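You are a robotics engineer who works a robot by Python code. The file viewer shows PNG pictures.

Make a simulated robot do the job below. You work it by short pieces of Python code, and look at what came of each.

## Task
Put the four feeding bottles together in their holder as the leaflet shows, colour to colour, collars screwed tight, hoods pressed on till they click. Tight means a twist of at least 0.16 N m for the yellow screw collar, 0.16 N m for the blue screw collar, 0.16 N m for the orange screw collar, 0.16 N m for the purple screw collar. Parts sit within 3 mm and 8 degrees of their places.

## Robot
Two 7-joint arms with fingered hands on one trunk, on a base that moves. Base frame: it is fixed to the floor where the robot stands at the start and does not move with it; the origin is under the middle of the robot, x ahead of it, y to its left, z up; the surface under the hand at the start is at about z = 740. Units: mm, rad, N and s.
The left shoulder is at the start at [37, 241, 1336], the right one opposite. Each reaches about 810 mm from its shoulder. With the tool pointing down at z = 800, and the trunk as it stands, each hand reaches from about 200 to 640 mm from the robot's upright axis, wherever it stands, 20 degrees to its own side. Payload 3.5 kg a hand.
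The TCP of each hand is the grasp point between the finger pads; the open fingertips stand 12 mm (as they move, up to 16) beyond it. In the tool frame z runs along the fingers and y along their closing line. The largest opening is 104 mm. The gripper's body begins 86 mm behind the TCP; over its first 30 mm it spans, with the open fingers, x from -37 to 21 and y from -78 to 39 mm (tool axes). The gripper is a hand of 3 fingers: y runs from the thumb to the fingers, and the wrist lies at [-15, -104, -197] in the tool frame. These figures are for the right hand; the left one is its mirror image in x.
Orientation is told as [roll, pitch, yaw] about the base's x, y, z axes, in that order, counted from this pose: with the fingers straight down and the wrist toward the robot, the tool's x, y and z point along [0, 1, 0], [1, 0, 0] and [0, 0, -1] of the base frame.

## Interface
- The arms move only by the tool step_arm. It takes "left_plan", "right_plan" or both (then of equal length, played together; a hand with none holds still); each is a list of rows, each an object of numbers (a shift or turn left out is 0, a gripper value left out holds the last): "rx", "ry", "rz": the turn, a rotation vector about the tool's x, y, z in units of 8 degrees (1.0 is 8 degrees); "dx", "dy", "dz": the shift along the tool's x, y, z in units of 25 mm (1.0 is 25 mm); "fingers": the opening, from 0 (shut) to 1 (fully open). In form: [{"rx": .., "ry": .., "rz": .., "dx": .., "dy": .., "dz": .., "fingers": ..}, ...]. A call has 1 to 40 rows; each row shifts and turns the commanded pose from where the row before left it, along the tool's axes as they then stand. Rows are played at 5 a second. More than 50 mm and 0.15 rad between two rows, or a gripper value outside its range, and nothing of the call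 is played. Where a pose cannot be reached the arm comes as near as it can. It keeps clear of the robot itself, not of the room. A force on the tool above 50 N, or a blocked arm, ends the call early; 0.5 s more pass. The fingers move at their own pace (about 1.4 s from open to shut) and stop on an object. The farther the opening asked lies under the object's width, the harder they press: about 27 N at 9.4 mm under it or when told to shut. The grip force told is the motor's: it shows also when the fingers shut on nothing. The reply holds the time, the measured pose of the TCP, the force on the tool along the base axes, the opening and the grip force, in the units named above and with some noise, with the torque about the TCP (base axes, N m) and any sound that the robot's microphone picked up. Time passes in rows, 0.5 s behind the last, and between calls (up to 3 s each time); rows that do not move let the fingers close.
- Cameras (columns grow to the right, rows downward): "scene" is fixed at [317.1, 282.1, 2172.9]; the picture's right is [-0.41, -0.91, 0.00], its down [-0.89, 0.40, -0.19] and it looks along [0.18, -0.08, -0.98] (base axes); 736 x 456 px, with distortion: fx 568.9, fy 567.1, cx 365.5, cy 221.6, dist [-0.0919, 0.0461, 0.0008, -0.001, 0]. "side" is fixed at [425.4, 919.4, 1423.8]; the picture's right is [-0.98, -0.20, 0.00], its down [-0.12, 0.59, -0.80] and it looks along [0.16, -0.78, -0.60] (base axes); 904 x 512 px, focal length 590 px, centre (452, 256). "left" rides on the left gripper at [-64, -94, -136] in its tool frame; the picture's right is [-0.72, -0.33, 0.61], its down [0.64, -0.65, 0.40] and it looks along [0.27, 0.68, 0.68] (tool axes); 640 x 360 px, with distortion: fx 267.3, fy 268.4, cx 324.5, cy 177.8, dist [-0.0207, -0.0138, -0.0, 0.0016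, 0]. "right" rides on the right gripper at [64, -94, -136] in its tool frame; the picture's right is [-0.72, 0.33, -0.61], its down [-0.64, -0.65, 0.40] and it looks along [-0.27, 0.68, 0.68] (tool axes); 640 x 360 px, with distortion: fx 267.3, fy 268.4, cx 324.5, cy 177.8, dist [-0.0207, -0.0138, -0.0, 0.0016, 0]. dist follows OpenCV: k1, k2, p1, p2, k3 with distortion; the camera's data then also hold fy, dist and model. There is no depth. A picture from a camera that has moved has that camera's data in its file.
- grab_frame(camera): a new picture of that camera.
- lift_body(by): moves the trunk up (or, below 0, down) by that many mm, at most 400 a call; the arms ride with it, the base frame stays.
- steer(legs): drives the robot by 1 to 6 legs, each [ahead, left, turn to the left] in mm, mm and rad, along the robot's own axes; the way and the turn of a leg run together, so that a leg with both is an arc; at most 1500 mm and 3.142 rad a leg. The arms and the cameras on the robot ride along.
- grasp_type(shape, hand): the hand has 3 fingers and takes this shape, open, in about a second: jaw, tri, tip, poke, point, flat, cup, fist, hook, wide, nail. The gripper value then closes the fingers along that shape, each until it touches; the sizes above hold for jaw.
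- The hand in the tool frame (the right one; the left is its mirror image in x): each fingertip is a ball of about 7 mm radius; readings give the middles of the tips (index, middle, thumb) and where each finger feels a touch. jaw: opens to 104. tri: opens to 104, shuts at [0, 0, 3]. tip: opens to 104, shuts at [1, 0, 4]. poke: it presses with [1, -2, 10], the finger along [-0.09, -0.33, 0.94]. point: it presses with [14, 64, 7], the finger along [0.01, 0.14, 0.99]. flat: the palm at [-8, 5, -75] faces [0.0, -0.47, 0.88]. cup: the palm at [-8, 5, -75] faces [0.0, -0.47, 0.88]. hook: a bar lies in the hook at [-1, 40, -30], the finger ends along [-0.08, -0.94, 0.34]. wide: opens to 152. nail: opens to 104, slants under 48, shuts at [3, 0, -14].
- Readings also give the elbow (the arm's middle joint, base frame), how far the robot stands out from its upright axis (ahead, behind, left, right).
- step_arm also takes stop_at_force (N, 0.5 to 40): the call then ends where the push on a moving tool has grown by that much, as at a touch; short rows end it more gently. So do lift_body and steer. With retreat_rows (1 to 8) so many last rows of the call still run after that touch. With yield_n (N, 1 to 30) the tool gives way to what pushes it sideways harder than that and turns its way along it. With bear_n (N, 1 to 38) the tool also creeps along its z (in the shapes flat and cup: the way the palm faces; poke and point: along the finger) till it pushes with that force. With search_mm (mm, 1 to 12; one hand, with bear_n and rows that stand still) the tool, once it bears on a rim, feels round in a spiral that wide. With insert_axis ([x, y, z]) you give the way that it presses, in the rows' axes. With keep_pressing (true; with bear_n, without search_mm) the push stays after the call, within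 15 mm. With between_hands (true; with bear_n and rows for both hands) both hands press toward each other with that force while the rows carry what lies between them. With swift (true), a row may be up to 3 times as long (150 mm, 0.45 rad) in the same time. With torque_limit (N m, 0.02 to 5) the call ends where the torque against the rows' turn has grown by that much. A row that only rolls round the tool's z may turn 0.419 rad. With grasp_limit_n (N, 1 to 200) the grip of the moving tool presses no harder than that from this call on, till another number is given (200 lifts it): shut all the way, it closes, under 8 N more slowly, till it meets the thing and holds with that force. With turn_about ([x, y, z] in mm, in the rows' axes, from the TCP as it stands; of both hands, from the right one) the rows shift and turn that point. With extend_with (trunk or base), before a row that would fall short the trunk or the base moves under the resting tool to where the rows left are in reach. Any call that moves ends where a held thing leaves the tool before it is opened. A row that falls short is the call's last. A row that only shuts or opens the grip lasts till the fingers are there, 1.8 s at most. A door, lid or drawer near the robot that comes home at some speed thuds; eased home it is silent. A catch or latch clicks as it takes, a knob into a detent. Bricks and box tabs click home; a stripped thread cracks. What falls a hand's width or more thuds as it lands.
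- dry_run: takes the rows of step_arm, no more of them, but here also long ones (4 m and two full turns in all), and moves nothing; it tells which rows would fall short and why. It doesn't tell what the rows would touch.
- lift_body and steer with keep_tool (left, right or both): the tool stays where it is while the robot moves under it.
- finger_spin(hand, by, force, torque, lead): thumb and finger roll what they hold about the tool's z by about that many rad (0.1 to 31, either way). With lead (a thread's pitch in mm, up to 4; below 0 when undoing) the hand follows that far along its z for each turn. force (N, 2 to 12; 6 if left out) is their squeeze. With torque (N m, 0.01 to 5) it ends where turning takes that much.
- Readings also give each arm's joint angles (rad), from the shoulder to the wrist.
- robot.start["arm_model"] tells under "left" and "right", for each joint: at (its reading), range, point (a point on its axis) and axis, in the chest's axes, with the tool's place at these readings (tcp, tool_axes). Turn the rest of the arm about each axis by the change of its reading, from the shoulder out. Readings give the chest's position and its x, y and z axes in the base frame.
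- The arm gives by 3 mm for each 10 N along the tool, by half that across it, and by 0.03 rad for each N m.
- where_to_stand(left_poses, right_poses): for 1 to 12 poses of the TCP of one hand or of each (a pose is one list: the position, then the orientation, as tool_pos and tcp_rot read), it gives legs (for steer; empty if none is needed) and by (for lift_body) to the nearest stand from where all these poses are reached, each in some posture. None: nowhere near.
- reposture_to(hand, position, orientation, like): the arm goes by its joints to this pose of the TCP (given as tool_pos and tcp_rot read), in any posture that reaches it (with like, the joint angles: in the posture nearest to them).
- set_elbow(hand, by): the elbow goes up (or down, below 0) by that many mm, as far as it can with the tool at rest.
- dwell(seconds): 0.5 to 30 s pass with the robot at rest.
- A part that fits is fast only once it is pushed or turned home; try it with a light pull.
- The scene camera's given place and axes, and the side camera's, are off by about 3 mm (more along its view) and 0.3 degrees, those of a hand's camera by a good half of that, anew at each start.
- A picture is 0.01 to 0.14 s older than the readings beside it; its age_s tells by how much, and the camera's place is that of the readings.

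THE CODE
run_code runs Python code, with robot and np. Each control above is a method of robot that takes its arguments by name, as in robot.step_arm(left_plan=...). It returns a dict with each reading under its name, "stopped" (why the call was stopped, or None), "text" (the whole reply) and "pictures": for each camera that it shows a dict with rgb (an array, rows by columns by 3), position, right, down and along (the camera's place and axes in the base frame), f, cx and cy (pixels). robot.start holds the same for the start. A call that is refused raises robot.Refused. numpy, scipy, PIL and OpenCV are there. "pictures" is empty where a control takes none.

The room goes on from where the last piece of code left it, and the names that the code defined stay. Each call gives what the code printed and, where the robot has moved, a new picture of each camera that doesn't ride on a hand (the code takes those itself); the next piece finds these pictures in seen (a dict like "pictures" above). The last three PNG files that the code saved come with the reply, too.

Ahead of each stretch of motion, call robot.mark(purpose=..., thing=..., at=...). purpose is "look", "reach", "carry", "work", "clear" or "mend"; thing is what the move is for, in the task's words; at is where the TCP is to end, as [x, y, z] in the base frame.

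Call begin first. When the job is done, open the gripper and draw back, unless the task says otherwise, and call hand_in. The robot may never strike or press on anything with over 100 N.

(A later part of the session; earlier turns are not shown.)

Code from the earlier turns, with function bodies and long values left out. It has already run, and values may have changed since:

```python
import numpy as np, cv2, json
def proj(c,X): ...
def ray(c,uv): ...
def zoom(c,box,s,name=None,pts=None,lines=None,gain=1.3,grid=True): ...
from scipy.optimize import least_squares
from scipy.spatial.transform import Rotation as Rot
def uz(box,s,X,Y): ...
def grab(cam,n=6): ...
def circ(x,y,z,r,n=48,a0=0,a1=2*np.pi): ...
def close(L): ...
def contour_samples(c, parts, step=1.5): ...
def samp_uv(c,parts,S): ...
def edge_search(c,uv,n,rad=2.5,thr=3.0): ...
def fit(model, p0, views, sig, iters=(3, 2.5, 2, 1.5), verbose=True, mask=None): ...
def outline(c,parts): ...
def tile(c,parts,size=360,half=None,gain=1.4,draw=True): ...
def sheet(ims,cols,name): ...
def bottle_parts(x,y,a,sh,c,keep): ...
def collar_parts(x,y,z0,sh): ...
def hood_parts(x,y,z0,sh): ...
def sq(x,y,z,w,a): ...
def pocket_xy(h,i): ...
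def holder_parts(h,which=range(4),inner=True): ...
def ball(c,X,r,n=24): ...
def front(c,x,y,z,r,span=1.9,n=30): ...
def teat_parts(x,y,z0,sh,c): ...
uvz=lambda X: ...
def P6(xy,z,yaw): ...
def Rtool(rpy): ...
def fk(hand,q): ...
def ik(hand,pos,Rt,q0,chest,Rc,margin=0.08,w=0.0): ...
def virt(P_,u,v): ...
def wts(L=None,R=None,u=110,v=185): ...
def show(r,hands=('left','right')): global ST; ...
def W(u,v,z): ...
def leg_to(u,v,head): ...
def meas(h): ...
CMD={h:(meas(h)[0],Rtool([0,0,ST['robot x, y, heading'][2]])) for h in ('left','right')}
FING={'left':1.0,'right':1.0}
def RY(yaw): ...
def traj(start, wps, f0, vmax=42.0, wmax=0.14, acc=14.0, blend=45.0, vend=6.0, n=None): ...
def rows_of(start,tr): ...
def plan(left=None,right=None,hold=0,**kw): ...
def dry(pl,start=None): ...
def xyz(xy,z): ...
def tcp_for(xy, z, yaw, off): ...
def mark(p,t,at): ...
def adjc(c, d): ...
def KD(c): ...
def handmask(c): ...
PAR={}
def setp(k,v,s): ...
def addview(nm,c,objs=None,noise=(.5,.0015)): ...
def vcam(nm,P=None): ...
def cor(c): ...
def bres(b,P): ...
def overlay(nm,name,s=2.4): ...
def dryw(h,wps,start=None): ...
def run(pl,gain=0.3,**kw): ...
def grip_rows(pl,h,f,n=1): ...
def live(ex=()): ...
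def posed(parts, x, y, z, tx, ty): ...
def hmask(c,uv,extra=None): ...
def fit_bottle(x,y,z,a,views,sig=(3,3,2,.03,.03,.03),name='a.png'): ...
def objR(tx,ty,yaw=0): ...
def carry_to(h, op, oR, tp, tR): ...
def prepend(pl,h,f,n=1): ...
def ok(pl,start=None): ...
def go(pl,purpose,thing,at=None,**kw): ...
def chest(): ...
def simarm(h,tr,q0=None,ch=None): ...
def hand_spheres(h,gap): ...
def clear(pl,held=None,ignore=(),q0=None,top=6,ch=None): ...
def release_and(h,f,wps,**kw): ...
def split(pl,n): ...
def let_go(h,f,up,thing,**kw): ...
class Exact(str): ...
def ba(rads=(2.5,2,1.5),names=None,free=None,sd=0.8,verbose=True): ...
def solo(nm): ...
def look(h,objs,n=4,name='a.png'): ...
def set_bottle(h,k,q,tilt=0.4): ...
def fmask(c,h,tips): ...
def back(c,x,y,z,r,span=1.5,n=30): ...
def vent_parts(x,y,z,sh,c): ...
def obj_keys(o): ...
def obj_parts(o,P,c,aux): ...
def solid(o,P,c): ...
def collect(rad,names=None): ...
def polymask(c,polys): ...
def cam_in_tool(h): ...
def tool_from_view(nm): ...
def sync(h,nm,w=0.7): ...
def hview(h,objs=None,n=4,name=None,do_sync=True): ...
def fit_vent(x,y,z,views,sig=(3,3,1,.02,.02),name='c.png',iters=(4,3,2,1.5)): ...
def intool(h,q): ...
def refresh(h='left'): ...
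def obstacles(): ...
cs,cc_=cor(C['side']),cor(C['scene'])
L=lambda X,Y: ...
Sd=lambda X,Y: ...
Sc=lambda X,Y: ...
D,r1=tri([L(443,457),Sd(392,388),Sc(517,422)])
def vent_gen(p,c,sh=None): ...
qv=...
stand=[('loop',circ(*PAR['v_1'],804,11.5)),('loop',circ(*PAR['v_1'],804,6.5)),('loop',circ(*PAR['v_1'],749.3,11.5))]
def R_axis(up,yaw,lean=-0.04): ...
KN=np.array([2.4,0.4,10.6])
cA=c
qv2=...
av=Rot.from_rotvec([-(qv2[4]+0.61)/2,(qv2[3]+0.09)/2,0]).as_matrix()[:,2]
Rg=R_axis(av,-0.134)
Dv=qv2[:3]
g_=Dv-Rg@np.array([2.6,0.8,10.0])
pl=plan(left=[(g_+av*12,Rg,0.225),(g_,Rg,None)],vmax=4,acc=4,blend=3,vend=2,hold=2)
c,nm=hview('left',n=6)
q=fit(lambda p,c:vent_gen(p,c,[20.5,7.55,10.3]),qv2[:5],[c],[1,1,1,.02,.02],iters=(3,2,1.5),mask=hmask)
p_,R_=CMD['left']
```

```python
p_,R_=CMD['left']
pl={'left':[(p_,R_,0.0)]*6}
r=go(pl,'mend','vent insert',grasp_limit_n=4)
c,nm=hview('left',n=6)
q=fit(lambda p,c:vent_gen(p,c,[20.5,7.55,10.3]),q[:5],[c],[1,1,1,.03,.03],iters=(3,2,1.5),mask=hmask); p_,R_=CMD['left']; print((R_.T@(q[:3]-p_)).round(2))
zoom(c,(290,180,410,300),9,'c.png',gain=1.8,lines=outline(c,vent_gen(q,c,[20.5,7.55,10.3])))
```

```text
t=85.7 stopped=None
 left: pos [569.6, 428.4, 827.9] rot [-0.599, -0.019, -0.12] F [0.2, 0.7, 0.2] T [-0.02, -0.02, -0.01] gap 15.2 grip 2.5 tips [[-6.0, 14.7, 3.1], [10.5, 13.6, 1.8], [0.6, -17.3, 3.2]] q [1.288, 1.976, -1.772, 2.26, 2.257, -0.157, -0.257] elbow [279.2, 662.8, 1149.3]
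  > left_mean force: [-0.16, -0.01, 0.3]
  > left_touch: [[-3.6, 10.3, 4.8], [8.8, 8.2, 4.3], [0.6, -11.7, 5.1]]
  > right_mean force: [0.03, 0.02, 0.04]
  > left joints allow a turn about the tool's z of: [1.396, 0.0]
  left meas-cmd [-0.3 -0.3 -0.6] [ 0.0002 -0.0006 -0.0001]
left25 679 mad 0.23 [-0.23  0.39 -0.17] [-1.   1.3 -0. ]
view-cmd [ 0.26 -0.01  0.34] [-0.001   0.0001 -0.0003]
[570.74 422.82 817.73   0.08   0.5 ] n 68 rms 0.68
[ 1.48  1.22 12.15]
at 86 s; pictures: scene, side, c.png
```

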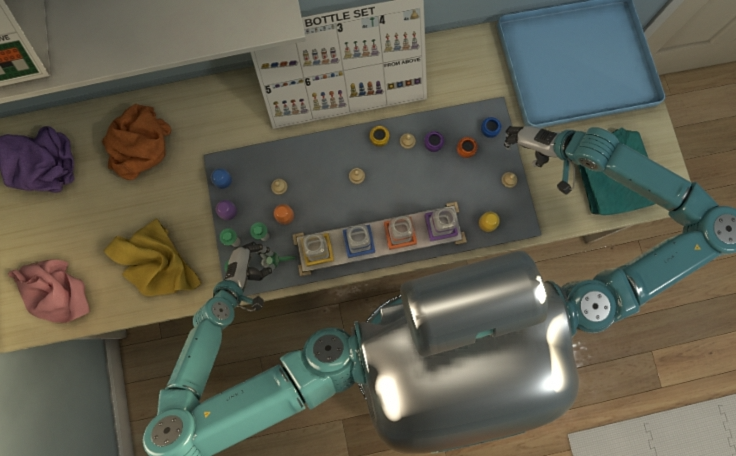

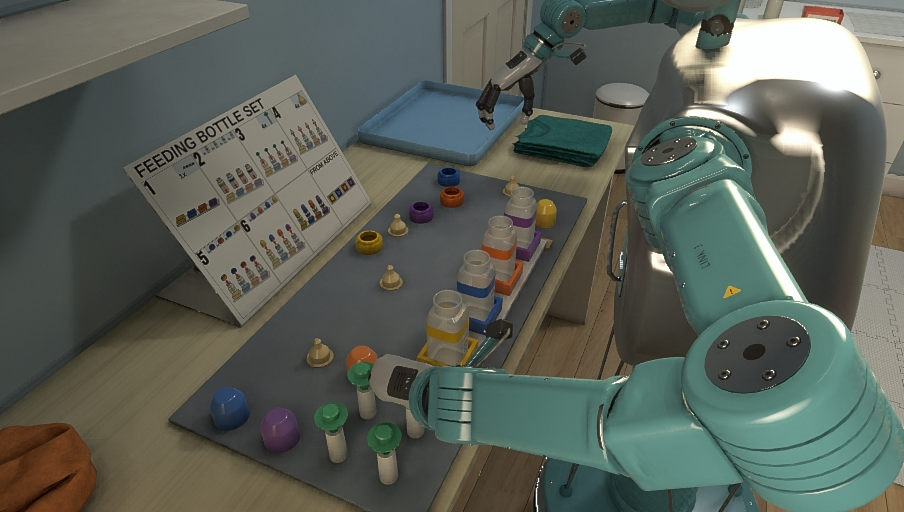

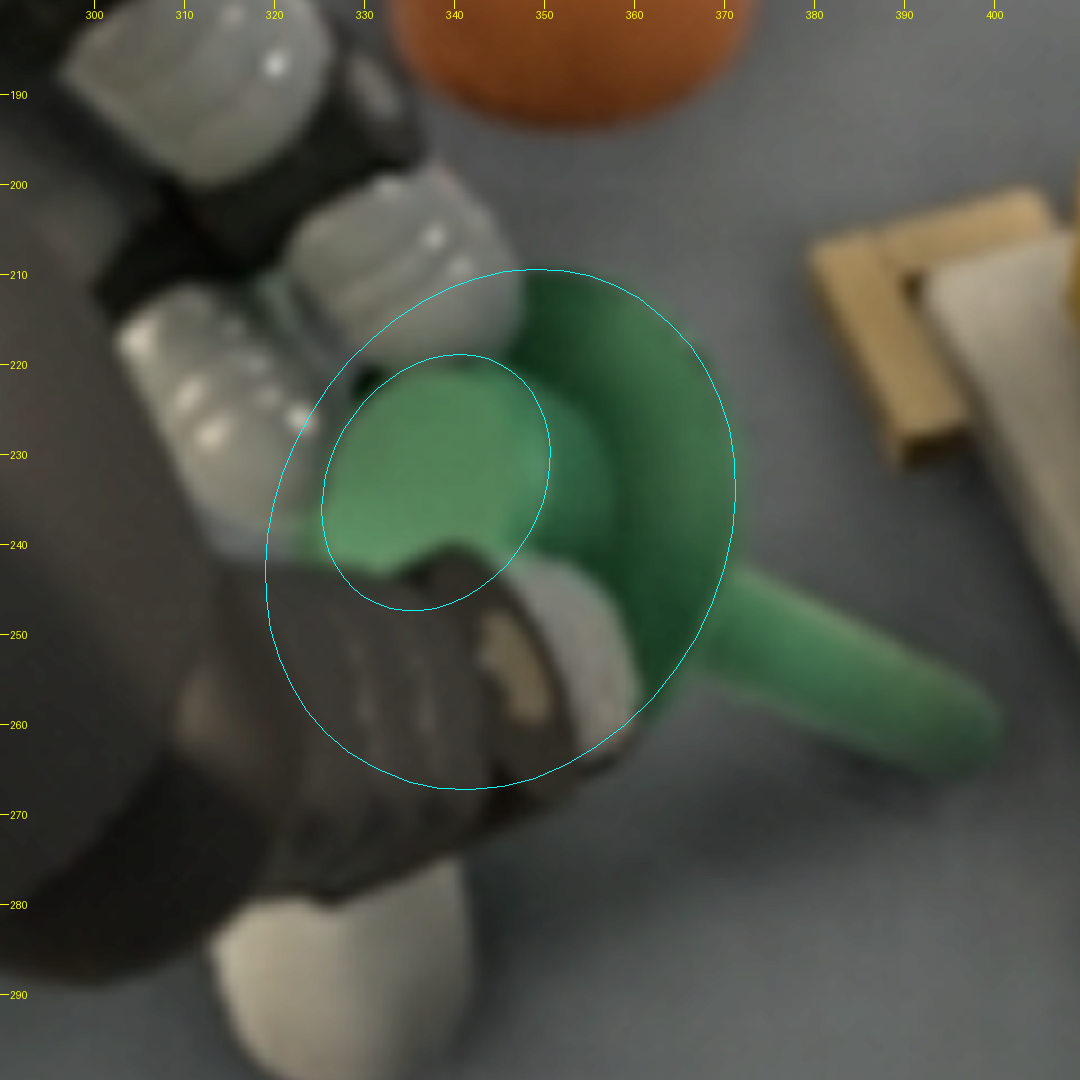

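```python
def tube_parts(p,c,L=80,r0=5.5,r1=4.0,z0=-25):
    Rm=Rot.from_rotvec([-p[4],p[3],0]).as_matrix(); o=np.array(p[:3])
    return [('hull',np.vstack([circ(0,0,z0,r0,24),circ(0,0,-L,r1,24)])@Rm.T+o)]
def greenify(c):
    o=dict(c); a=c['rgb'].astype(np.float32)+8; g=(a[...,1]-0.5*(a[...,0]+a[...,2]))/a[...,1]
    o['_f']=np.repeat(cv2.GaussianBlur(np.clip(g,0,0.22)*300,(0,0),0.6)[...,None],3,2).astype(np.float32); return o
def discmask(p,c):
    m=c.get('mask',np.zeros(c['rgb'].shape[:2],np.uint8)).copy(); return m
def fit_full(p0,views,sig,sh=(80,5.5,4.0),ssig=(.01,.01,.01)):
    vs=[greenify(v) for v in views]
    def m(p,c):
        d=vent_gen(p,c,[20.5,7.5,10.3])[:1]; return d+tube_parts(p,c,*p[5:8],z0=-3)
    def mk(c,uv):
        ok_=hmask(c,uv); hull=cv2.convexHull(proj(c,vent_gen(p0,c,[20.5,7.5,10.3])[0][1]).astype(np.float32))
        d=np.array([cv2.pointPolygonTest(hull,(float(a),float(b)),True) for a,b in uv]); return ok_&(d<3)
    q=fit(m,[*p0[:5],*sh],vs,list(sig)+list(ssig),iters=(3,2,1.5),mask=mk); return q,m
cH=vcam('left23'); c24=vcam('left24'); c25=vcam('left25')
sc2=cor(grab('scene',8)); sc2['mask']=polymask(sc2,[[(200,230),(270,235),(270,285),(200,300)]])
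qa,m=fit_full(qv2,[cH,cA,cs,cc_],[1,1,1,.02,.02],ssig=(4,1,1))
qb,m=fit_full(qa,[c24],[1,1,1,.02,.02],sh=qa[5:]); qc,m=fit_full(qa,[c25,sc2],[1.5,1.5,1.5,.03,.03],sh=qa[5:])
p_,R_=CMD['left']
for q_ in (qa,qb,qc):
    ax_=Rot.from_rotvec([-q_[4],q_[3],0]).as_matrix()[:,2]; print(q_.round(3),(R_.T@(q_[:3]-p_)).round(2),(R_.T@-ax_).round(3),'tip',(q_[:3]-ax_*q_[5]).round(1))
sheet([tile(v,m(q_,v),size=700,gain=1.7) for v,q_ in ((cH,qa),(c24,qb),(c25,qc),(sc2,qc))],2,'a.png')
```

```text
[568.92 425.44 821.23   0.05   0.58  83.49   5.18   5.75] n 305 rms 0.92
[569.52 423.72 819.62   0.05   0.58  83.49   5.18   5.75] n 114 rms 0.65
[569.13 422.37 818.73   0.03   0.59  83.49   5.18   5.75] n 143 rms 0.81
[568.919 425.44  821.231   0.051   0.582  83.492   5.178   5.748] [ 1.45 -0.84  7.88] [0.016 0.003 1.   ] tip [564.9 379.5 751.6]
[569.522 423.715 819.62    0.053   0.58   83.492   5.178   5.748] [ 1.02 -0.06 10.15] [0.018 0.    1.   ] tip [565.3 378.  749.9]
[569.127 422.374 818.726   0.032   0.586  83.492   5.178   5.747] [ 0.38 -0.31 11.67] [0.015 0.021 1.   ] tip [566.6 376.2 749.2]
at 86 s; pictures: a.png
```

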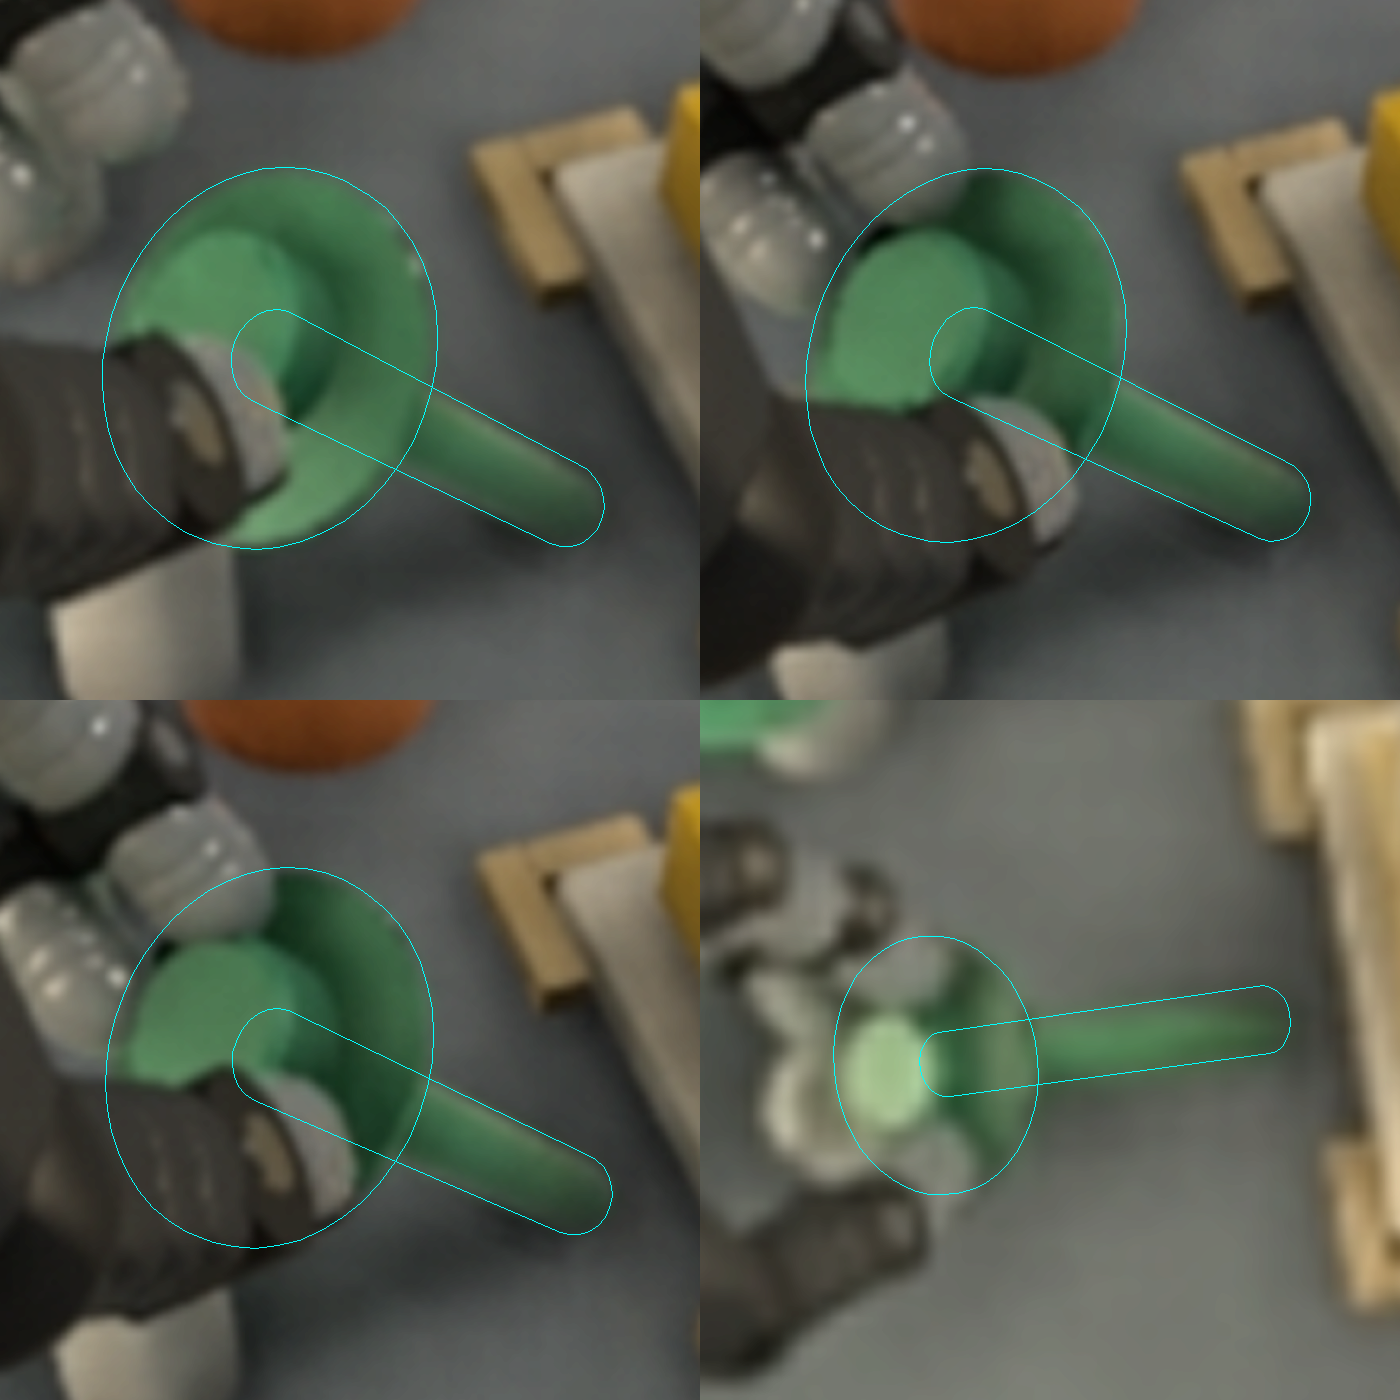

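```python
p_,R_=CMD['left']
g_=p_+R_@np.array([-0.8,-0.3,2.3])
pl={'left':[(p_,R_,0.2),(p_,R_,0.2),((p_+g_)/2,R_,0.2),(g_,R_,0.2),(g_,R_,0.2)]+[(g_,R_,0.0)]*6}
r=go(pl,'mend','vent insert',grasp_limit_n=3,gain=0)
c,nm=hview('left',n=6,do_sync=False)
qd,m=fit_full(qc,[c],[1.5,1.5,1.5,.03,.03],sh=qa[5:]); p_,R_=CMD['left']
ax_=Rot.from_rotvec([-qd[4],qd[3],0]).as_matrix()[:,2]; print(qd.round(3),(R_.T@(qd[:3]-p_)).round(2),(R_.T@-ax_).round(3),'tip',(qd[:3]-ax_*qd[5]).round(1))
zoom(c,(290,180,410,300),9,'c.png',gain=1.8)
```

```text
t=88.5 stopped=None
 left: pos [568.3, 427.3, 827.3] rot [-0.598, -0.02, -0.121] F [0.6, 0.9, -0.5] T [0.0, -0.01, -0.02] gap 11.7 grip 3.1 tips [[-6.3, 14.8, 5.7], [10.9, 11.4, 3.3], [0.6, -17.3, 3.2]] q [1.285, 1.972, -1.775, 2.262, 2.253, -0.148, -0.257] elbow [280.7, 662.1, 1149.1]
  > left_mean force: [0.07, -0.01, 0.73]
  > left_touch: [[-6.1, 10.8, 4.1], [6.2, 7.5, 3.8], [-0.4, -19.4, 10.6]]
  > right_mean force: [0.04, 0.14, -0.19]
  > left joints allow a turn about the tool's z of: [1.396, 0.0]
  left meas-cmd [-1.2  0.6  0.2] [ 0.0017 -0.0016 -0.0008]
left26 684 mad 0.23 [-0.55  0.55 -0.36] [-1.  -0.5  1.1]
[569.81 418.69 816.91   0.02   0.57  83.49   5.18   5.75] n 101 rms 0.71
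[569.808 418.688 816.906   0.019   0.568  83.492   5.179   5.748] [-0.73  1.07 12.9 ] [0.034 0.03  0.999] tip [568.3 373.8 746.5]
at 89 s; pictures: scene, side, c.png
```

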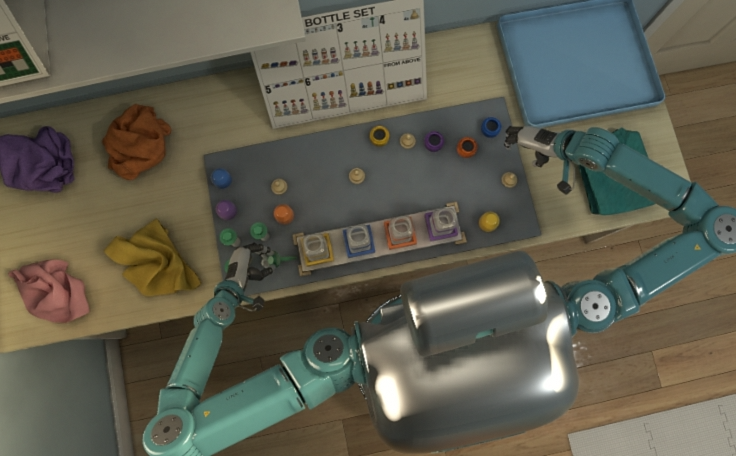

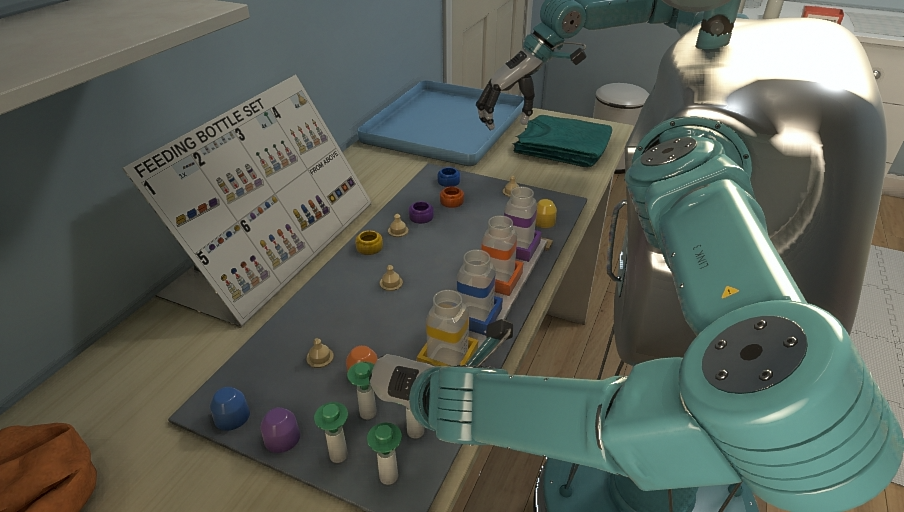

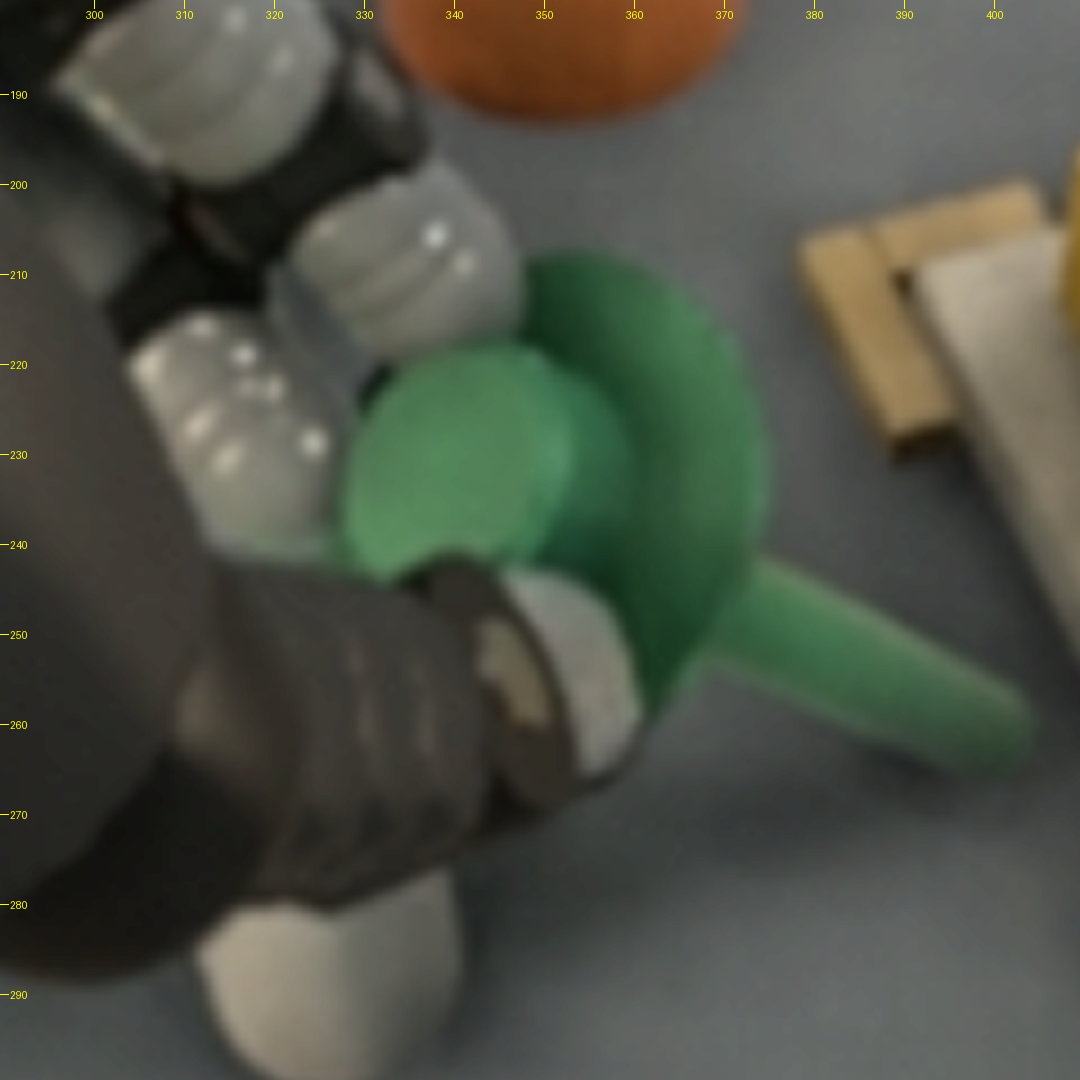

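```python
def fit_full(p0,views,sig,sh,ssig=(.01,.01,.01),tipz=None,iters=(3,2,1.5)):
    def m(p,c):
        return vent_gen(p,c,[20.5,7.5,10.3])[:1]+tube_parts(p,c,*p[5:8],z0=-3)
    p=np.array([*p0[:5],*sh],float); pr=p.copy(); sg=np.array(list(sig)+list(ssig))
    for rad in iters:
        Dd=[]
        for c in views:
            parts=m(p,c); S=contour_samples(c,parts,1.0); uv,n=samp_uv(c,parts,S); q,ok_=edge_search(c,uv,n,rad,thr=2.5)
            hull=cv2.convexHull(proj(c,parts[0][1]).astype(np.float32)); d=np.array([cv2.pointPolygonTest(hull,(float(a),float(b)),True) for a,b in uv])
            ok_&=hmask(c,uv)&((np.array(S)[:,0]==0)|(d<-2))
            Dd.append((c,[s for s,o in zip(S,ok_) if o],q[ok_],n[ok_]))
        def rs(p):
            o=np.concatenate([((samp_uv(c,m(p,c),S)[0]-q)*n).sum(1)/0.5 for c,S,q,n in Dd]); o=np.sign(o)*np.sqrt(np.log1p(o**2))
            ax_=Rot.from_rotvec([-p[4],p[3],0]).as_matrix()[:,2]; ex=[] if tipz is None else [(p[2]-ax_[2]*p[5]-p[7]*np.hypot(ax_[0],ax_[1])-tipz)/0.2]
            return np.r_[o,(p-pr)/sg,ex]
        p=least_squares(rs,p,x_scale=np.minimum(sg,1)).x
    return p,m
def rep(q_):
    p_,R_=CMD['left']; Rm=Rot.from_rotvec([-q_[4],q_[3],0]).as_matrix(); ax_=Rm[:,2]; dn=np.array([*(q_[3:5]/np.linalg.norm(q_[3:5])),0])
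    low=q_[:3]-ax_*2+Rm@dn*20.5
    print(q_.round(3),'tool',(R_.T@(q_[:3]-p_)).round(2),(R_.T@-ax_).round(3),'tip',(q_[:3]-ax_*q_[5]).round(1),'low',(low-xyz(PAR['v_1'],0)).round(1))
qa,m=fit_full(qv2,[cH,cA,cs,cc_],[1,1,1,.02,.02],[81,5,5],ssig=(3,1,1),tipz=PAR['zm'][0]); rep(qa)
qb,m=fit_full(qa,[c24],[1.5,1.5,1.5,.02,.02],qa[5:],tipz=PAR['zm'][0]); rep(qb)
qc,m=fit_full(qb,[c25,sc2],[1.5,1.5,1.5,.03,.03],qa[5:],tipz=PAR['zm'][0]); rep(qc)
c,nm=hview('left',n=8,do_sync=False); sc3=cor(grab('scene',8)); sc3['mask']=sc2['mask']
qd,m=fit_full(qc,[c,sc3],[3,3,3,.03,.03],qa[5:],tipz=PAR['zm'][0],iters=(4,3,2,1.5)); rep(qd)
sheet([tile(v,m(q_,v)+stand[:2],size=700,gain=1.7) for v,q_ in ((cH,qa),(c25,qc),(c,qd),(sc3,qd))],2,'a.png')
```

```text
[570.702 424.784 818.39    0.091   0.597  80.402   5.743   4.995] tool [3.51 1.26 8.2 ] [-0.004 -0.033  0.999] tip [563.8 379.6 752.2] low [ -0.2  -0.4 805.1]
[570.774 423.793 817.946   0.098   0.602  80.402   5.744   4.996] tool [2.96 1.44 9.12] [-0.01  -0.039  0.999] tip [563.4 378.3 752. ] low [  0.   -1.4 804.6]
[570.027 422.779 817.918   0.076   0.609  80.402   5.744   4.995] tool [2.07 0.82 9.76] [-0.014 -0.017  1.   ] tip [564.3 376.8 752.2] low [ -1.3  -2.4 804.5]
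left27 686 mad 0.23 [-0.53  0.56 -0.35] [-1.  -0.5  1. ]
[569.79  419.823 817.493   0.105   0.614  80.402   5.743   4.994] tool [-0.14  0.93 11.78] [-0.022 -0.044  0.999] tip [561.9 373.6 752.2] low [ -0.9  -5.6 803.9]
at 89 s; pictures: a.png
```

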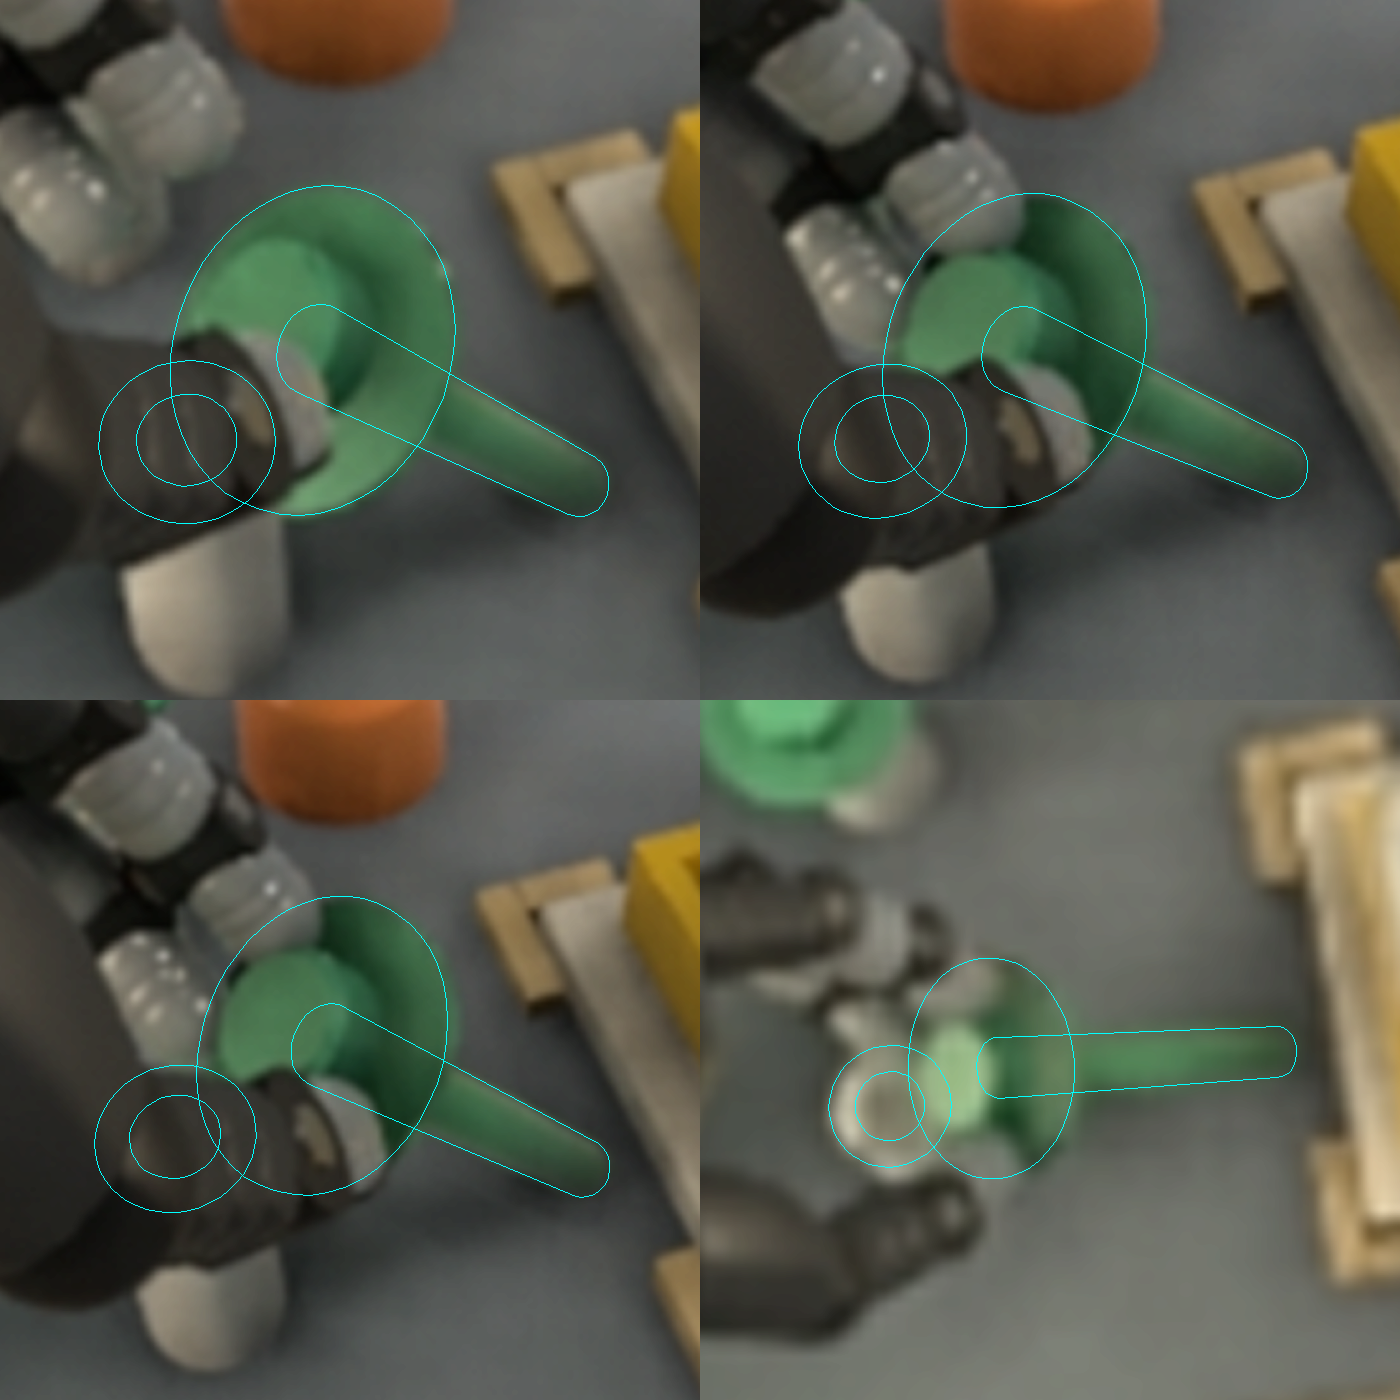

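```python
p_,R_=CMD['left']
g_=p_+R_@np.array([-3.0,0.3,19.5])
FING['left']=0.5
pl=plan(left=[(g_,R_,None)],vmax=6,acc=5,hold=1); prepend(pl,'left',0.5,2)
r=go(pl,'mend','vent insert',stop_at_force=2)
c,nm=hview('left',n=6); sc4=cor(grab('scene',6))
zoom(c,(280,170,410,310),8,'a.png',gain=1.8); zoom(sc4,(235,230,315,290),14,'b.png',gain=1.4)
```

```text
t=92.1 stopped=stopped in row 7 (left hand): the force on the tool changed by as much as was asked; the commanded pose now lies on the row's line, as far along as the tool got
 left: pos [568.6, 413.5, 813.3] rot [-0.6, -0.02, -0.114] F [-2.5, 2.0, -0.2] T [-0.02, -0.06, 0.1] gap 52.4 grip 0.1 tips [[-5.4, 33.0, 3.7], [10.7, 32.2, 4.1], [0.3, -33.9, 3.3]] q [1.194, 1.916, -1.754, 2.276, 2.218, -0.047, -0.227] elbow [298.2, 666.3, 1150.0]
  > left_touch: [-, [10.9, 59.9, -26.6], -]
  > left joints allow a turn about the tool's z of: [0.0, 0.0]
  > stopped in row 7 (left hand): the force on the tool changed by as much as was asked; the commanded pose now lies on the row's line, as far along as the tool got
  left meas-cmd [0.2 0.3 0.6] [-0.0002 -0.0014  0.0062]
  CMD reset
left28 642 mad 0.21 [0.35 0.1  0.02] [-0.2  1.5  0.3]
view-cmd [0.01 0.61 0.49] [-0.0005  0.0005 -0.0024]
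at 92 s; pictures: scene, side, a.png, b.png
```

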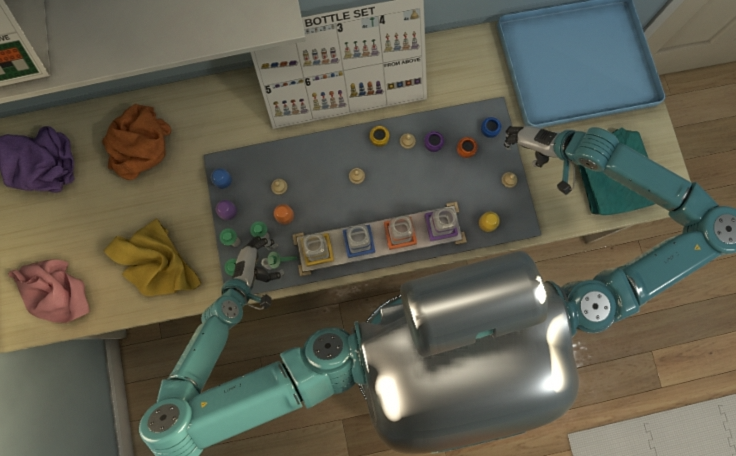

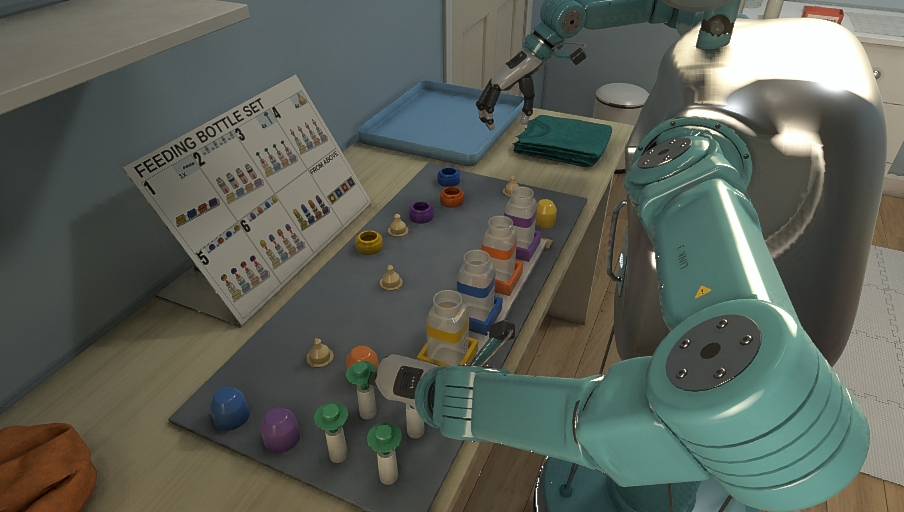

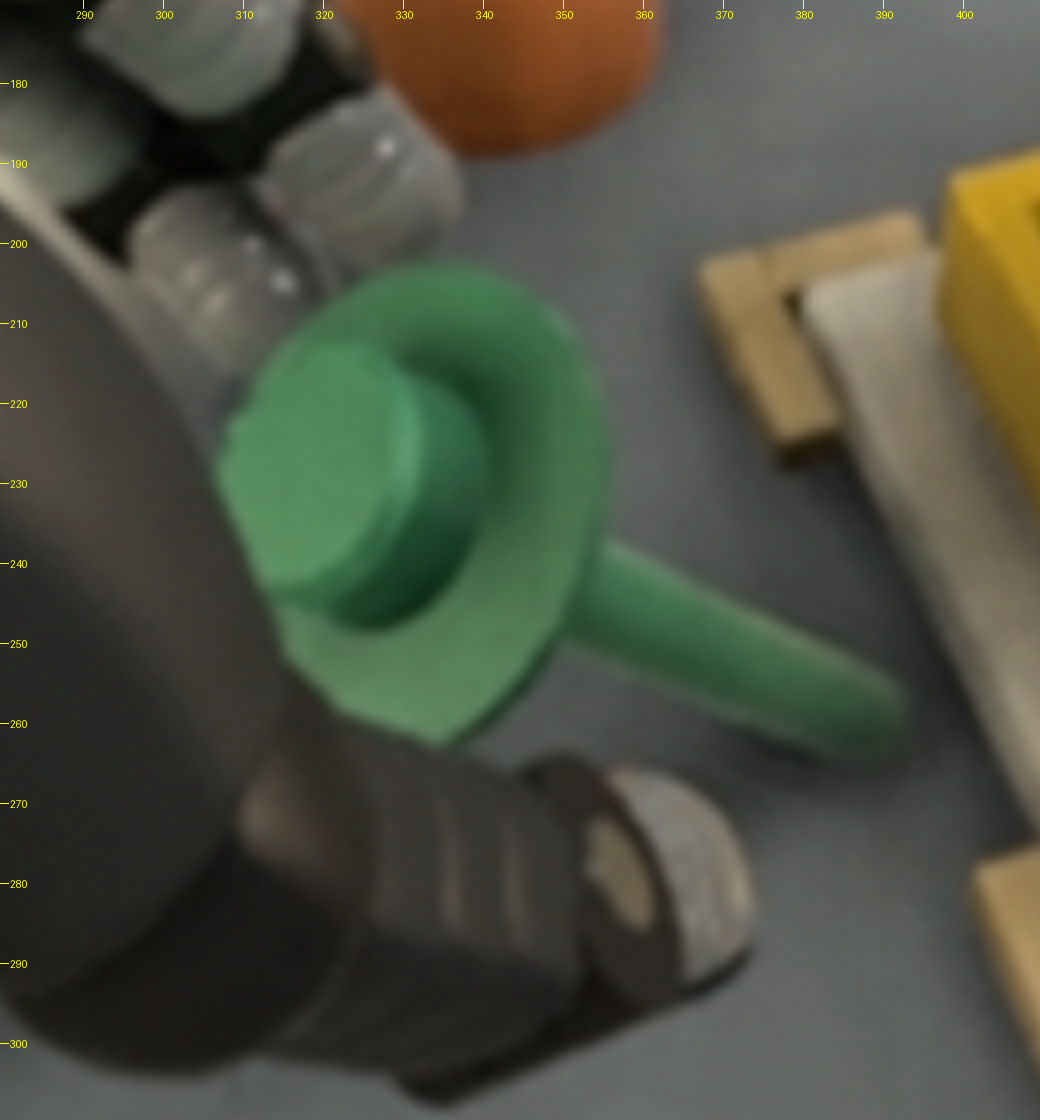

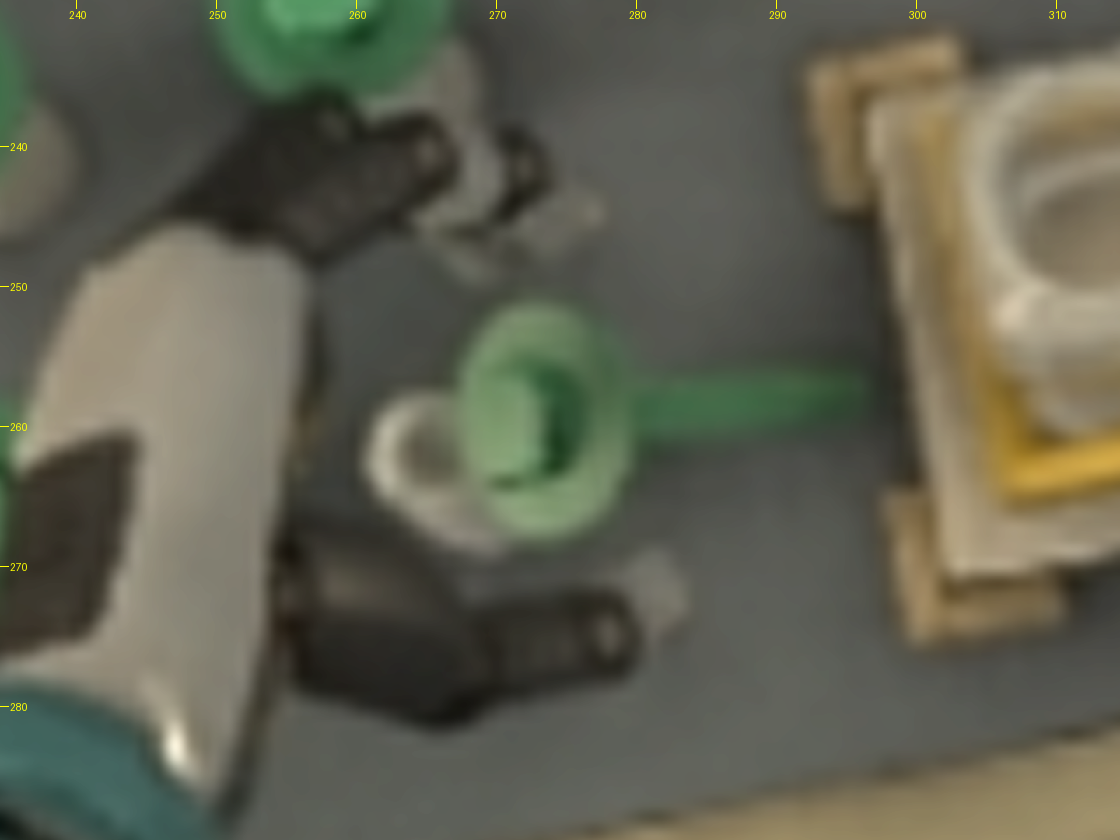

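```python
sc4['mask']=np.zeros((456,736),np.uint8)
q0=qd.copy(); q0[:3]+=[0,-1.5,-1]
qe,m=fit_full(q0,[c,sc4],[3,3,3,.03,.03],qa[5:],tipz=PAR['zm'][0],iters=(4,3,2,1.5)); rep(qe)
qf=fit(lambda p,c:vent_gen(p,c,[20.5,p[5],p[6]]),[*qe[:5],9,10],[c],[.3,.3,.3,.005,.005,2,1],iters=(3,2,1.5),mask=hmask)
sheet([tile(v,m(qe,v)+stand[:2]+vent_gen(qf,v,[20.5,*qf[5:]])[1:],size=700,gain=1.7) for v in (c,sc4)],2,'a.png')
# finger outline in the tool's y-z plane, from the scene picture
p_,R_=CMD['left']
def inplane(X,Y,x):
    o,d=ray(sc4,uz((235,230),14,X,Y)); o=R_.T@(o-p_); d=R_.T@d; return (o+d*(x-o[0])/d[0]).round(1)
print('thumb inner',[inplane(*k,0)[1:] for k in [(655,552),(620,570),(600,590),(540,590),(470,598),(440,570)]],'ball',inplane(658,585,0),'IP',inplane(608,635,-8))
print('index inner',[inplane(*k,-6)[1:] for k in [(560,252),(520,262),(480,232),(430,215)]],'ball',inplane(572,215,-6),'DIP',inplane(522,165,-12),'PIP',inplane(430,150,-14))
```

```text
[569.101 419.71  816.952   0.115   0.626  80.402   5.743   4.995] tool [ 2.91 -0.11 -6.01] [-0.035 -0.055  0.998] tip [560.5 372.7 752.3] low [ -1.4  -5.9 803.2]
[569.17 419.69 816.95   0.12   0.63   9.4    9.96] n 80 rms 0.59
thumb inner [array([-27.3,  10. ]), array([-29.6,  -0.1]), array([-32.5,  -6.5]), array([-31. , -21.1]), array([-30.7, -38.5]), array([-25.2, -43.6])] ball [  0.  -33.1   8.3] IP [ -8.  -42.  -16.9]
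index inner [array([26.2,  1.3]), array([25.1, -9.4]), array([ 31.1, -17.1]), array([ 34.8, -28.1])] ball [-6.  32.6  7.1] DIP [-12.   40.7  -8.7] PIP [-14.   44.  -32.5]
at 92 s; pictures: a.png
```

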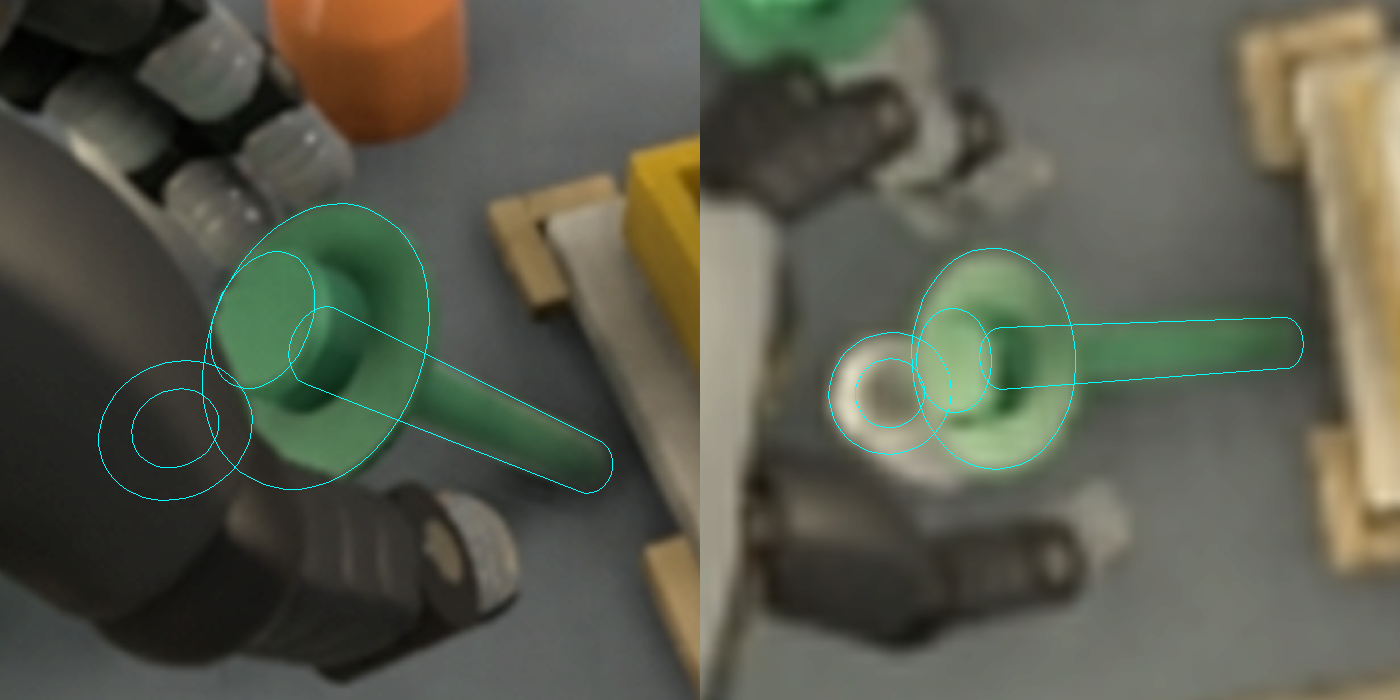

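```python
p_,R_=CMD['left']
pl={'left':[(p_,R_,0.31)]*6}
r=go(pl,'mend','vent insert',grasp_limit_n=3,gain=0)
c,nm=hview('left',n=6); sc4=cor(grab('scene',6))
zoom(c,(280,170,410,310),8,'a.png',gain=1.8); zoom(sc4,(235,230,315,290),14,'b.png',gain=1.4)
```

```text
t=94.7 stopped=stopped in row 6 (left hand): the held thing left the tool; the commanded pose is now the measured one
 left: pos [569.1, 413.3, 813.2] rot [-0.599, -0.019, -0.118] F [-0.5, -0.9, -0.1] T [-0.01, 0.01, -0.02] gap 32.4 grip 0.0 tips [[-6.2, 22.7, 4.1], [10.8, 23.3, 2.5], [-0.1, -24.4, 3.2]] q [1.194, 1.915, -1.751, 2.274, 2.218, -0.051, -0.227] elbow [296.5, 663.6, 1151.2]
  > left_mean force: [-0.31, 0.01, 0.04]
  > right_mean force: [-0.01, 0.06, 0.18]
  > left joints allow a turn about the tool's z of: [0.0, 0.0]
  > stopped in row 6 (left hand): the held thing left the tool; the commanded pose is now the measured one
  left meas-cmd [ 0.5 -0.6 -0.4] [ 0.0014  0.0005 -0.0023]
  CMD reset
left29 638 mad 0.22 [-0.51 -0.39 -0.26] [-0.3  2.2 -0.5]
view-cmd [0.08 0.45 0.34] [-0.0008  0.0002 -0.0019]
at 95 s; pictures: scene, side, a.png, b.png
```

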